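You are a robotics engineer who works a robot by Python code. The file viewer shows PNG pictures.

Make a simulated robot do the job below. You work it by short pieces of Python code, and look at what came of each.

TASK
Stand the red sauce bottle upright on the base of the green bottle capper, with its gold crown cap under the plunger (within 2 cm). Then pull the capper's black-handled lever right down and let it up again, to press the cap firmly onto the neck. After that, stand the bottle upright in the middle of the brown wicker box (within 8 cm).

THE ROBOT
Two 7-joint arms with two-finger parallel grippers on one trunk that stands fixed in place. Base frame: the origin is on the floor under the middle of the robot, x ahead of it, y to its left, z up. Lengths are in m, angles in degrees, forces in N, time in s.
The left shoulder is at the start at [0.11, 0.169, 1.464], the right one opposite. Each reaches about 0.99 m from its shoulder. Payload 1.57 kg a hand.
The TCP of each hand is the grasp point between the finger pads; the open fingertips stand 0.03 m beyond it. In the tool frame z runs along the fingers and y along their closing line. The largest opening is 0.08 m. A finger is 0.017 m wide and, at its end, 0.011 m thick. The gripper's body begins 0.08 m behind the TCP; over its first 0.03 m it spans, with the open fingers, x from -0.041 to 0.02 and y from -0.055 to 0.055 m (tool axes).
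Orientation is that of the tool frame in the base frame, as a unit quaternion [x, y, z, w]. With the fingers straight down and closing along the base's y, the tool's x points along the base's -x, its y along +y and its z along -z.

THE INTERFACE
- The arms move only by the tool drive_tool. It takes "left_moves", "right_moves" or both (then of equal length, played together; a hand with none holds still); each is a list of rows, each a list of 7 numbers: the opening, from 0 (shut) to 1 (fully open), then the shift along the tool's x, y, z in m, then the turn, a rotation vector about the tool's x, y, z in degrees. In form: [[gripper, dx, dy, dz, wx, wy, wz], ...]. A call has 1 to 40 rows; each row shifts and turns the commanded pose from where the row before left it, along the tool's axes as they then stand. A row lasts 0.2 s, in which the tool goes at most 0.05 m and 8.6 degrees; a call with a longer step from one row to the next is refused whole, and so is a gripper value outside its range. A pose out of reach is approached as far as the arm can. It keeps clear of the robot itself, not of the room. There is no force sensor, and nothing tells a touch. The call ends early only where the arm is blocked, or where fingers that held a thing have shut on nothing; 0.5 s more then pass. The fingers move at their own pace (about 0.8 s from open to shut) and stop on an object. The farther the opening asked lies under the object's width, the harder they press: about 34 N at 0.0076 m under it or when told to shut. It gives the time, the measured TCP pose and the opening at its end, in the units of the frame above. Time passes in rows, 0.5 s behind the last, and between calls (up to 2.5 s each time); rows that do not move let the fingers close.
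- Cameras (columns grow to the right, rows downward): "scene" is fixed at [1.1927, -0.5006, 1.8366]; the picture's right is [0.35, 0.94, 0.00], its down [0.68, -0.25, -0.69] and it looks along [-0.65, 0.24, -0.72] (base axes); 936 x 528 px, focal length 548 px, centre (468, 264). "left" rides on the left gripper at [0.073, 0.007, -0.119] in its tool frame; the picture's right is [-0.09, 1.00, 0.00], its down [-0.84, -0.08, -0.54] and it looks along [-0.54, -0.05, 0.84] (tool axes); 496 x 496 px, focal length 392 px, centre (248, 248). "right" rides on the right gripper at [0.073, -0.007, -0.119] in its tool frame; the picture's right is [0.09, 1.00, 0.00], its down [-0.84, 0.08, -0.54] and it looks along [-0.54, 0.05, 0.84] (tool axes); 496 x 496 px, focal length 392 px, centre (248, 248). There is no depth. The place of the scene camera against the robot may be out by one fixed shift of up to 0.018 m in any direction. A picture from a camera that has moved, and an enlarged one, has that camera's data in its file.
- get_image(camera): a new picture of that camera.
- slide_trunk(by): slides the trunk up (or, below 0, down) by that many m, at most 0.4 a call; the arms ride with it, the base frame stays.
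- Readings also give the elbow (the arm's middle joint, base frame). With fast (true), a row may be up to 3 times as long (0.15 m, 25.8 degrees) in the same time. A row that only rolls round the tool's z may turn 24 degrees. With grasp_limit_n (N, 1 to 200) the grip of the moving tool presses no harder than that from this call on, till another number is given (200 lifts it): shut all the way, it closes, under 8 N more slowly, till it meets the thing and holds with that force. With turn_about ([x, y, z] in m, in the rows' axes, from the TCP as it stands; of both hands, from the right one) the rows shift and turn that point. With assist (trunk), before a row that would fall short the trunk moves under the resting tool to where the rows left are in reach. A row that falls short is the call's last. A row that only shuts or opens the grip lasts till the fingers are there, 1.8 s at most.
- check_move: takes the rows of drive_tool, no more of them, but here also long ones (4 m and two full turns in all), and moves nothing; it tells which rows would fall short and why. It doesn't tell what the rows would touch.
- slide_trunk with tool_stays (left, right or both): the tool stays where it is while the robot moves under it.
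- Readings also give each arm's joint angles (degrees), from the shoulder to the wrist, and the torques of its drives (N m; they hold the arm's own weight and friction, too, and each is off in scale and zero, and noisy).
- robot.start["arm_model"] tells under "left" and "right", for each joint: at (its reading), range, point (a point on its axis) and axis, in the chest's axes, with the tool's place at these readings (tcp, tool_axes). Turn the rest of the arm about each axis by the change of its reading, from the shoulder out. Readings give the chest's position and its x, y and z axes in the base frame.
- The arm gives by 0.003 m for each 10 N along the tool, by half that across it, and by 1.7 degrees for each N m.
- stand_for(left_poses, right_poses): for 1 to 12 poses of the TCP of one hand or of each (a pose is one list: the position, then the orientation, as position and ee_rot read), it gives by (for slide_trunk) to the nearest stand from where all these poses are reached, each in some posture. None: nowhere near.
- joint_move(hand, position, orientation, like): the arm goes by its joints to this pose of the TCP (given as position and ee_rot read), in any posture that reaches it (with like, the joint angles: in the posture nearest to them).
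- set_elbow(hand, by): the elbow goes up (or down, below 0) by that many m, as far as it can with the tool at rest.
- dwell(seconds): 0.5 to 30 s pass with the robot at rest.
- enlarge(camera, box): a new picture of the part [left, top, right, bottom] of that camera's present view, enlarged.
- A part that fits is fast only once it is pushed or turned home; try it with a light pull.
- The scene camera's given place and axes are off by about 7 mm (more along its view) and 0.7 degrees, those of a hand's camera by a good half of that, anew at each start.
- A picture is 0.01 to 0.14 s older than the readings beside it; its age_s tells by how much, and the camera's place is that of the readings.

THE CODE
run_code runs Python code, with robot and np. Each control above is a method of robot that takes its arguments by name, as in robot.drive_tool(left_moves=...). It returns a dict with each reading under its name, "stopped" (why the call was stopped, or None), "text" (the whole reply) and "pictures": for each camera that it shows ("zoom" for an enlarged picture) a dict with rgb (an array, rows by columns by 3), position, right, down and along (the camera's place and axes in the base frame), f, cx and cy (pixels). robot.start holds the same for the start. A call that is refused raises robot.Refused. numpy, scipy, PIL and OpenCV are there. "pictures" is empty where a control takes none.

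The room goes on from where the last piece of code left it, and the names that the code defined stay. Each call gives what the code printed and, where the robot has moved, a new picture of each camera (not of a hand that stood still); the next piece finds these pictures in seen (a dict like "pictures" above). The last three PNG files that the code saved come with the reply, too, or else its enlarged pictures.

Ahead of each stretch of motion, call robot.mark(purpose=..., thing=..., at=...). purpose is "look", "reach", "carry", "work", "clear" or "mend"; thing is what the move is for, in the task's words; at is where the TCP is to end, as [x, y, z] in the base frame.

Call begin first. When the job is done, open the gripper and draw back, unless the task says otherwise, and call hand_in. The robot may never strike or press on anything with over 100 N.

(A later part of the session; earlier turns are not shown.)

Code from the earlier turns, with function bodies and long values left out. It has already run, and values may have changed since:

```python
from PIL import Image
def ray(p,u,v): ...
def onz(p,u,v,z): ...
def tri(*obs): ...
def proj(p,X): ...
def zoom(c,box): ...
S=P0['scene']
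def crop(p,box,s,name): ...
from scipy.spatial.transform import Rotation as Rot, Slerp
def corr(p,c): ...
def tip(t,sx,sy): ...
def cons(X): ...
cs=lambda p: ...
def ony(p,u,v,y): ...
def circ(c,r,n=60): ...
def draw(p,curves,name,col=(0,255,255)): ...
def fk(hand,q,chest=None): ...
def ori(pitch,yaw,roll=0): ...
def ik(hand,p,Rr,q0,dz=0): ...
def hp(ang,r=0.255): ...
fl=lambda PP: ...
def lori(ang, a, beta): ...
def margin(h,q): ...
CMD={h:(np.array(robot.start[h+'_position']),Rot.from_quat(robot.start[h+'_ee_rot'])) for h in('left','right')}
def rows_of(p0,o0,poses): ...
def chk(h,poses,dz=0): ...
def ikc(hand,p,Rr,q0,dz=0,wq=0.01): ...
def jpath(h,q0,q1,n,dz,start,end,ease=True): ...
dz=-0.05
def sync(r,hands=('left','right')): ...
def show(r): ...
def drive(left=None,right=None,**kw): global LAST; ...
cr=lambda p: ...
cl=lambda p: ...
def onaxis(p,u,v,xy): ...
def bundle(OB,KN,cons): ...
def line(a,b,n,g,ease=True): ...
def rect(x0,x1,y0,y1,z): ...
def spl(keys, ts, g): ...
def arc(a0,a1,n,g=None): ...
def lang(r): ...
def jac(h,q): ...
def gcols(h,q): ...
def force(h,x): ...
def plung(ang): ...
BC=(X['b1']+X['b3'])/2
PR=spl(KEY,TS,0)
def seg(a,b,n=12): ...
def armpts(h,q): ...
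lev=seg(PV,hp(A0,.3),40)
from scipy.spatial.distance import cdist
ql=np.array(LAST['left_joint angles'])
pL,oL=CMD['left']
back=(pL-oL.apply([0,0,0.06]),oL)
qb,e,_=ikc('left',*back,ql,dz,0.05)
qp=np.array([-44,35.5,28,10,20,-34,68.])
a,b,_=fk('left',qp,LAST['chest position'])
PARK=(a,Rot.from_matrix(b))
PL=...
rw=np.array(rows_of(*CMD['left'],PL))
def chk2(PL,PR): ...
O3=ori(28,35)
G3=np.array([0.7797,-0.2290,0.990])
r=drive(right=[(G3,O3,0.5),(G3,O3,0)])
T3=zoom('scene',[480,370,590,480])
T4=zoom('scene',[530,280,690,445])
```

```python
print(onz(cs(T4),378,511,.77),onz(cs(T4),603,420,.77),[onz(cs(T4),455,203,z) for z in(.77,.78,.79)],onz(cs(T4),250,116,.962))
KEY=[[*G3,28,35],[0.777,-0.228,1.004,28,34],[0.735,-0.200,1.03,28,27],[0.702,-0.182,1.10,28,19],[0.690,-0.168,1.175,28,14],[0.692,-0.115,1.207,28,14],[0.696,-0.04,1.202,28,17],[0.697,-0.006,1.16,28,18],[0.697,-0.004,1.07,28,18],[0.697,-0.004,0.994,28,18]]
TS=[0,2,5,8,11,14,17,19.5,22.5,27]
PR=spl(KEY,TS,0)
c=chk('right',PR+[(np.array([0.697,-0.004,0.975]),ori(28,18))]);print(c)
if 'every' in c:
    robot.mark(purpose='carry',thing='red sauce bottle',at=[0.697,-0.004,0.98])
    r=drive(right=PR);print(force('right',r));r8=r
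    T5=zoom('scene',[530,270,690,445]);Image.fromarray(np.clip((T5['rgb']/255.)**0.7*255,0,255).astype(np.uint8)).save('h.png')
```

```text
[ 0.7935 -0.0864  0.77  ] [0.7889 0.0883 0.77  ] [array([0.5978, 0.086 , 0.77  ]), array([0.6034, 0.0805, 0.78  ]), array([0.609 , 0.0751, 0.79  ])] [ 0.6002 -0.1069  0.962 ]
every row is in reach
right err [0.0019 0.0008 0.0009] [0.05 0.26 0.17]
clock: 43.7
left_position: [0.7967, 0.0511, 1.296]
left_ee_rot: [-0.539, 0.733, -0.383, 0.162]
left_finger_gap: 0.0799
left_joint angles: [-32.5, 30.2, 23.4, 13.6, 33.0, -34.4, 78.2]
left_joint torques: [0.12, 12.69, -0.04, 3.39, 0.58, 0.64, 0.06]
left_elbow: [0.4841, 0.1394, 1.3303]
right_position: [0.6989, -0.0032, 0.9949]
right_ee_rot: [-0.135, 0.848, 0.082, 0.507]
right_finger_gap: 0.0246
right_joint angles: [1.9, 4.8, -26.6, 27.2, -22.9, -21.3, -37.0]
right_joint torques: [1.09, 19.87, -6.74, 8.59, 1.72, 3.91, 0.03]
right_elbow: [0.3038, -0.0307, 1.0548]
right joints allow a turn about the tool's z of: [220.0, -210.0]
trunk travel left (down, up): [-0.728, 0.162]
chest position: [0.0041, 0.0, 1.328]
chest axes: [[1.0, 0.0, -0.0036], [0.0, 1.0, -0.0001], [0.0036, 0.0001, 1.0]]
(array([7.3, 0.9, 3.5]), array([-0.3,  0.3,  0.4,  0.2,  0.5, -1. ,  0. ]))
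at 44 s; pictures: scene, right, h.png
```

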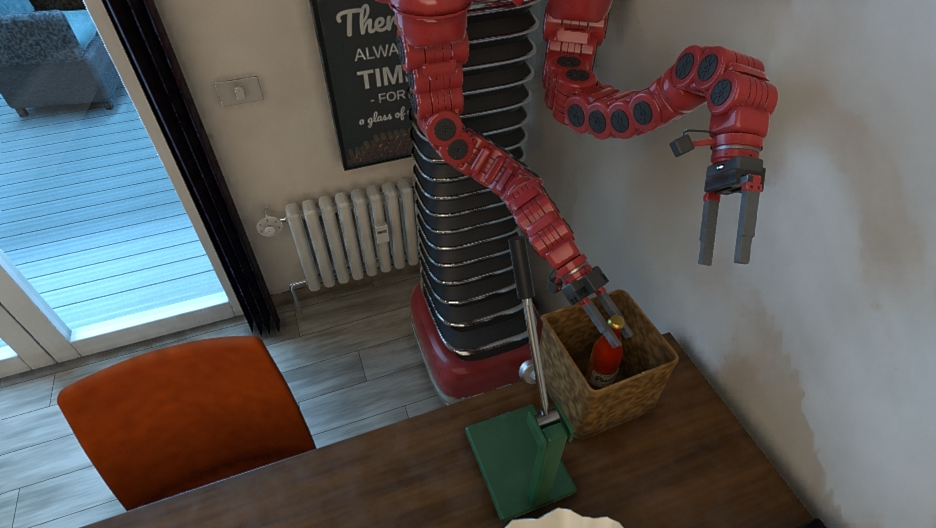

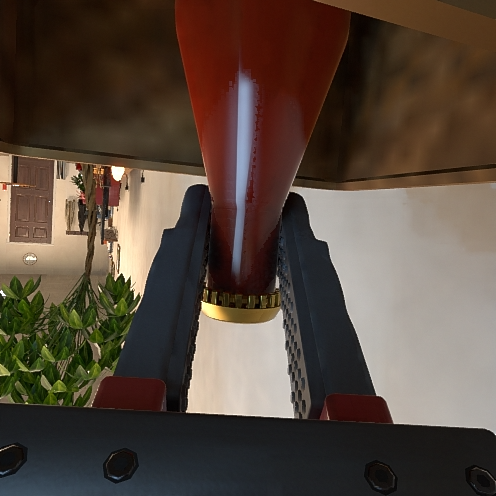

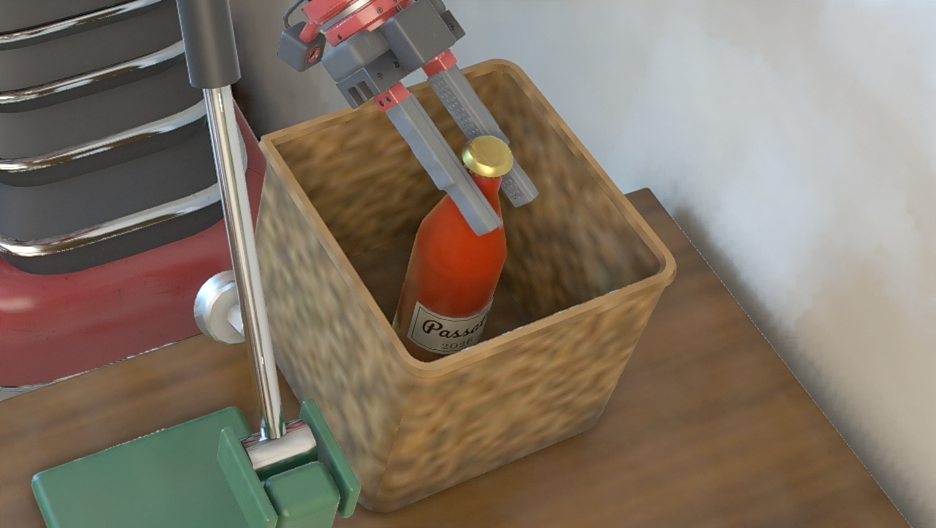

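```python
for d in(0.008,0.004,0.004,0.004):
    p,o=CMD['right']
    r=drive(right=[(p-[0,0,d],o,0)]);F=force('right',r)[0];print('>>',F)
    if F[2]<-1.5 or r['stopped']:break
T6=zoom('scene',[530,270,690,445]);Image.fromarray(np.clip((T6['rgb']/255.)**0.7*255,0,255).astype(np.uint8)).save('h.png')
```

```text
right err [ 0.0014  0.0009 -0.0009] [0.05 0.26 0.17]
clock: 44.3
left_position: [0.7967, 0.051, 1.296]
left_ee_rot: [-0.539, 0.733, -0.383, 0.162]
left_finger_gap: 0.0799
left_joint angles: [-32.5, 30.2, 23.4, 13.6, 33.0, -34.4, 78.2]
left_joint torques: [0.0, 12.29, 0.09, 3.37, 0.65, 0.62, 0.08]
left_elbow: [0.4841, 0.1394, 1.3303]
right_position: [0.6984, -0.0031, 0.9851]
right_ee_rot: [-0.135, 0.848, 0.082, 0.507]
right_finger_gap: 0.0246
right_joint angles: [2.5, 4.6, -26.4, 26.9, -21.9, -20.8, -37.2]
right_joint torques: [1.15, 20.31, -6.71, 8.87, 1.77, 3.86, -0.05]
right_elbow: [0.3069, -0.0293, 1.0525]
right joints allow a turn about the tool's z of: [220.0, -210.0]
trunk travel left (down, up): [-0.728, 0.162]
chest position: [0.0041, 0.0, 1.3281]
chest axes: [[1.0, 0.0, -0.0036], [0.0, 1.0, -0.0001], [0.0036, 0.0001, 1.0]]
>> [8.  1.  3.3]
right err [ 0.0017  0.0017 -0.0003] [0.05 0.26 0.17]
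clock: 44.9
left_position: [0.7967, 0.051, 1.296]
left_ee_rot: [-0.539, 0.733, -0.383, 0.162]
left_finger_gap: 0.0799
left_joint angles: [-32.5, 30.2, 23.4, 13.6, 33.0, -34.4, 78.2]
left_joint torques: [0.44, 12.51, 0.2, 3.43, 0.64, 0.7, 0.06]
left_elbow: [0.4841, 0.1394, 1.3303]
right_position: [0.6987, -0.0023, 0.9817]
right_ee_rot: [-0.135, 0.848, 0.082, 0.507]
right_finger_gap: 0.0246
right_joint angles: [3.0, 4.5, -26.2, 26.7, -21.3, -20.6, -37.4]
right_joint torques: [0.82, 20.92, -7.35, 8.86, 1.55, 4.14, 0.0]
right_elbow: [0.3061, -0.0302, 1.0471]
right joints allow a turn about the tool's z of: [220.0, -210.0]
trunk travel left (down, up): [-0.728, 0.162]
chest position: [0.0041, 0.0, 1.328]
chest axes: [[1.0, 0.0, -0.0036], [0.0, 1.0, -0.0001], [0.0036, 0.0001, 1.0]]
>> [8.1 1.4 3.7]
right err [-0.0001  0.0015  0.0017] [0.03 0.1  0.02]
clock: 45.4
left_position: [0.7967, 0.0518, 1.2961]
left_ee_rot: [-0.539, 0.733, -0.383, 0.162]
left_finger_gap: 0.0799
left_joint angles: [-32.5, 30.2, 23.4, 13.6, 33.0, -34.4, 78.2]
left_joint torques: [0.42, 12.24, -0.24, 3.23, 0.65, 0.68, 0.06]
left_elbow: [0.4841, 0.1394, 1.3303]
right_position: [0.6969, -0.0025, 0.9797]
right_ee_rot: [-0.134, 0.847, 0.081, 0.508]
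right_finger_gap: 0.0246
right_joint angles: [3.1, 4.3, -26.1, 26.6, -20.8, -20.4, -37.6]
right_joint torques: [1.12, 11.69, -5.17, 2.75, 1.05, 1.05, -0.06]
right_elbow: [0.3016, -0.0339, 1.0452]
right joints allow a turn about the tool's z of: [220.0, -210.0]
trunk travel left (down, up): [-0.728, 0.162]
chest position: [0.0042, 0.0012, 1.3289]
chest axes: [[1.0, 0.0, -0.003], [0.0, 1.0, -0.0001], [0.003, 0.0001, 1.0]]
>> [ 6.6  1.6 -2. ]
at 45 s; pictures: scene, right, h.png
```

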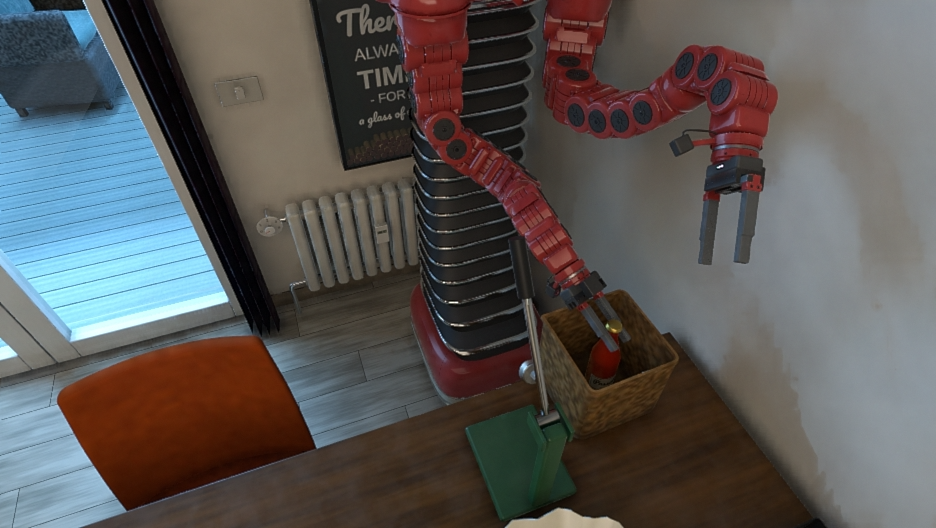

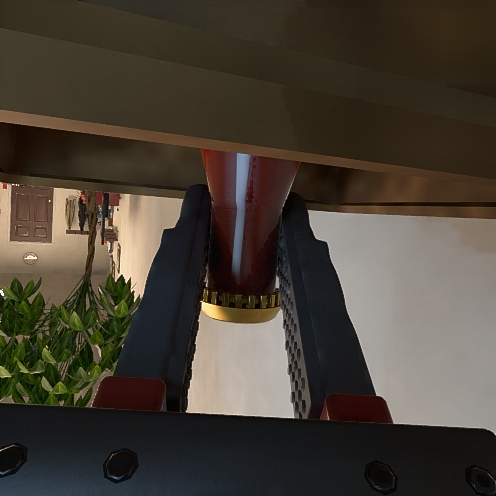

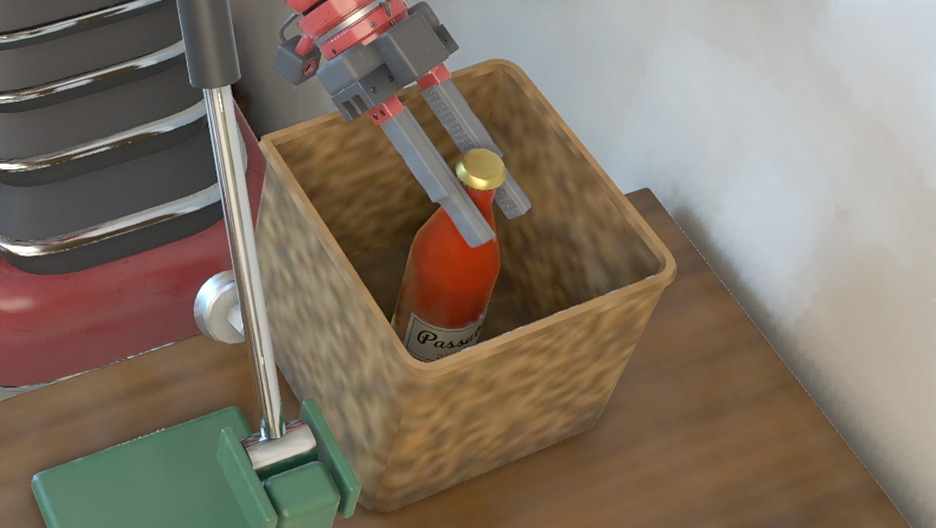

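```python
p,o=CMD['right'];end=np.array([0.650,-0.019,1.12])
P=[(p,o,1)]+line((p,o),(end,o),6,1)
c=chk('right',P);print(c)
if 'every' in c:
    robot.mark(purpose='clear',thing='red sauce bottle',at=end.tolist())
    r=drive(right=P)
    T7=zoom('scene',[530,270,690,445]);T7['rgb']=np.clip((T7['rgb']/255.)**0.7*255,0,255).astype(np.uint8)
    draw(cs(T7),[circ([BC[0],BC[1],1.0],0.016),circ([BC[0],BC[1],0.85],0.03)],'h.png')
    Sx=robot.get_image(camera='scene')['pictures']['scene']
    Image.fromarray(((Sx['rgb'].astype(float)+S['rgb'])/2).astype(np.uint8)).save('g.png')
```

```text
every row is in reach
right err [0.0027 0.0014 0.002 ] [-0.05  0.24  0.11]
clock: 48.6
left_position: [0.7969, 0.0518, 1.2959]
left_ee_rot: [-0.539, 0.733, -0.383, 0.162]
left_finger_gap: 0.0799
left_joint angles: [-32.5, 30.3, 23.4, 13.5, 32.8, -34.4, 78.1]
left_joint torques: [0.11, 12.5, -0.45, 3.25, 0.59, 0.68, 0.11]
left_elbow: [0.4841, 0.1394, 1.3303]
right_position: [0.6527, -0.0176, 1.122]
right_ee_rot: [-0.135, 0.848, 0.081, 0.507]
right_finger_gap: 0.08
right_joint angles: [-15.4, 8.9, -23.9, 35.4, -35.3, -31.8, -36.6]
right_joint torques: [1.08, 10.56, -2.71, 1.78, 1.25, 0.7, -0.05]
right_elbow: [0.3093, -0.0032, 1.1177]
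right joints allow a turn about the tool's z of: [40.0, -210.0]
trunk travel left (down, up): [-0.728, 0.162]
chest position: [0.0034, -0.0003, 1.3286]
chest axes: [[1.0, 0.0, -0.003], [0.0, 1.0, -0.0002], [0.003, 0.0002, 1.0]]
at 49 s; pictures: scene, right, h.png, g.png
```

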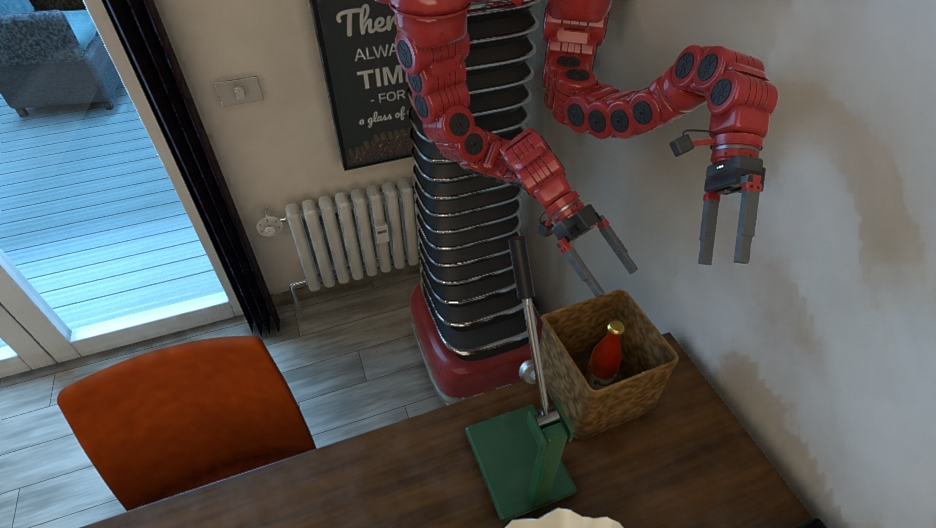

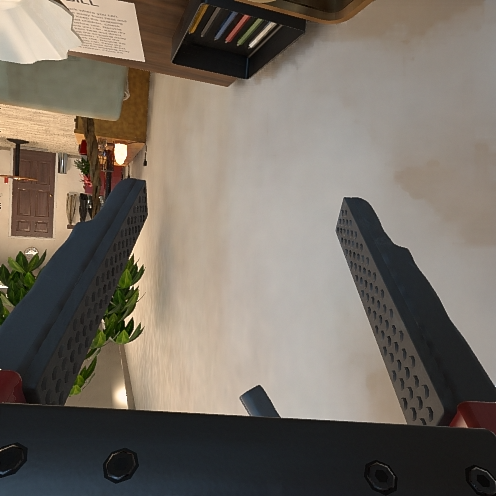

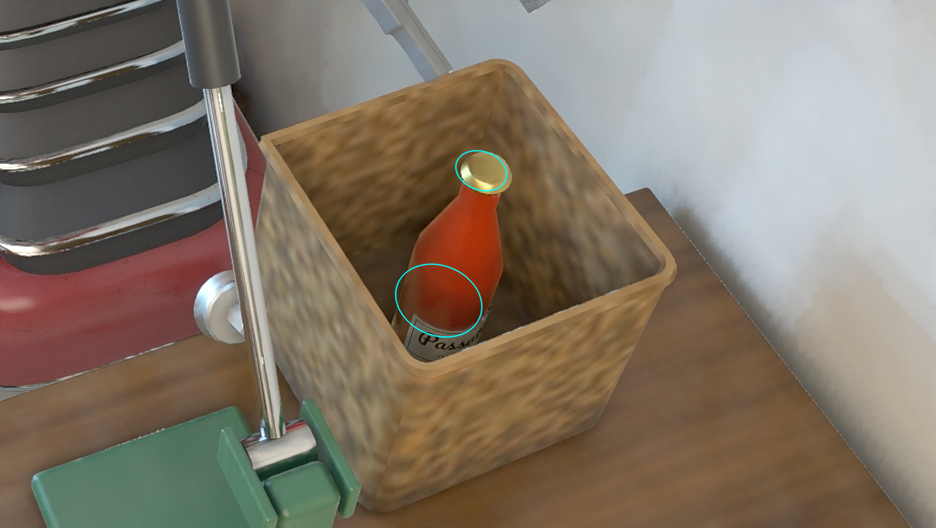

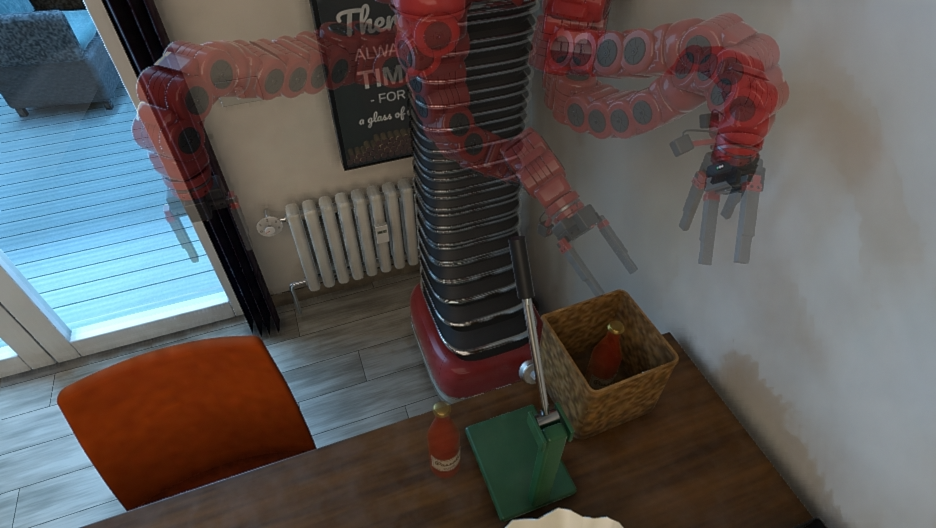

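Request:
hand_in()

```text
Handed in.
```

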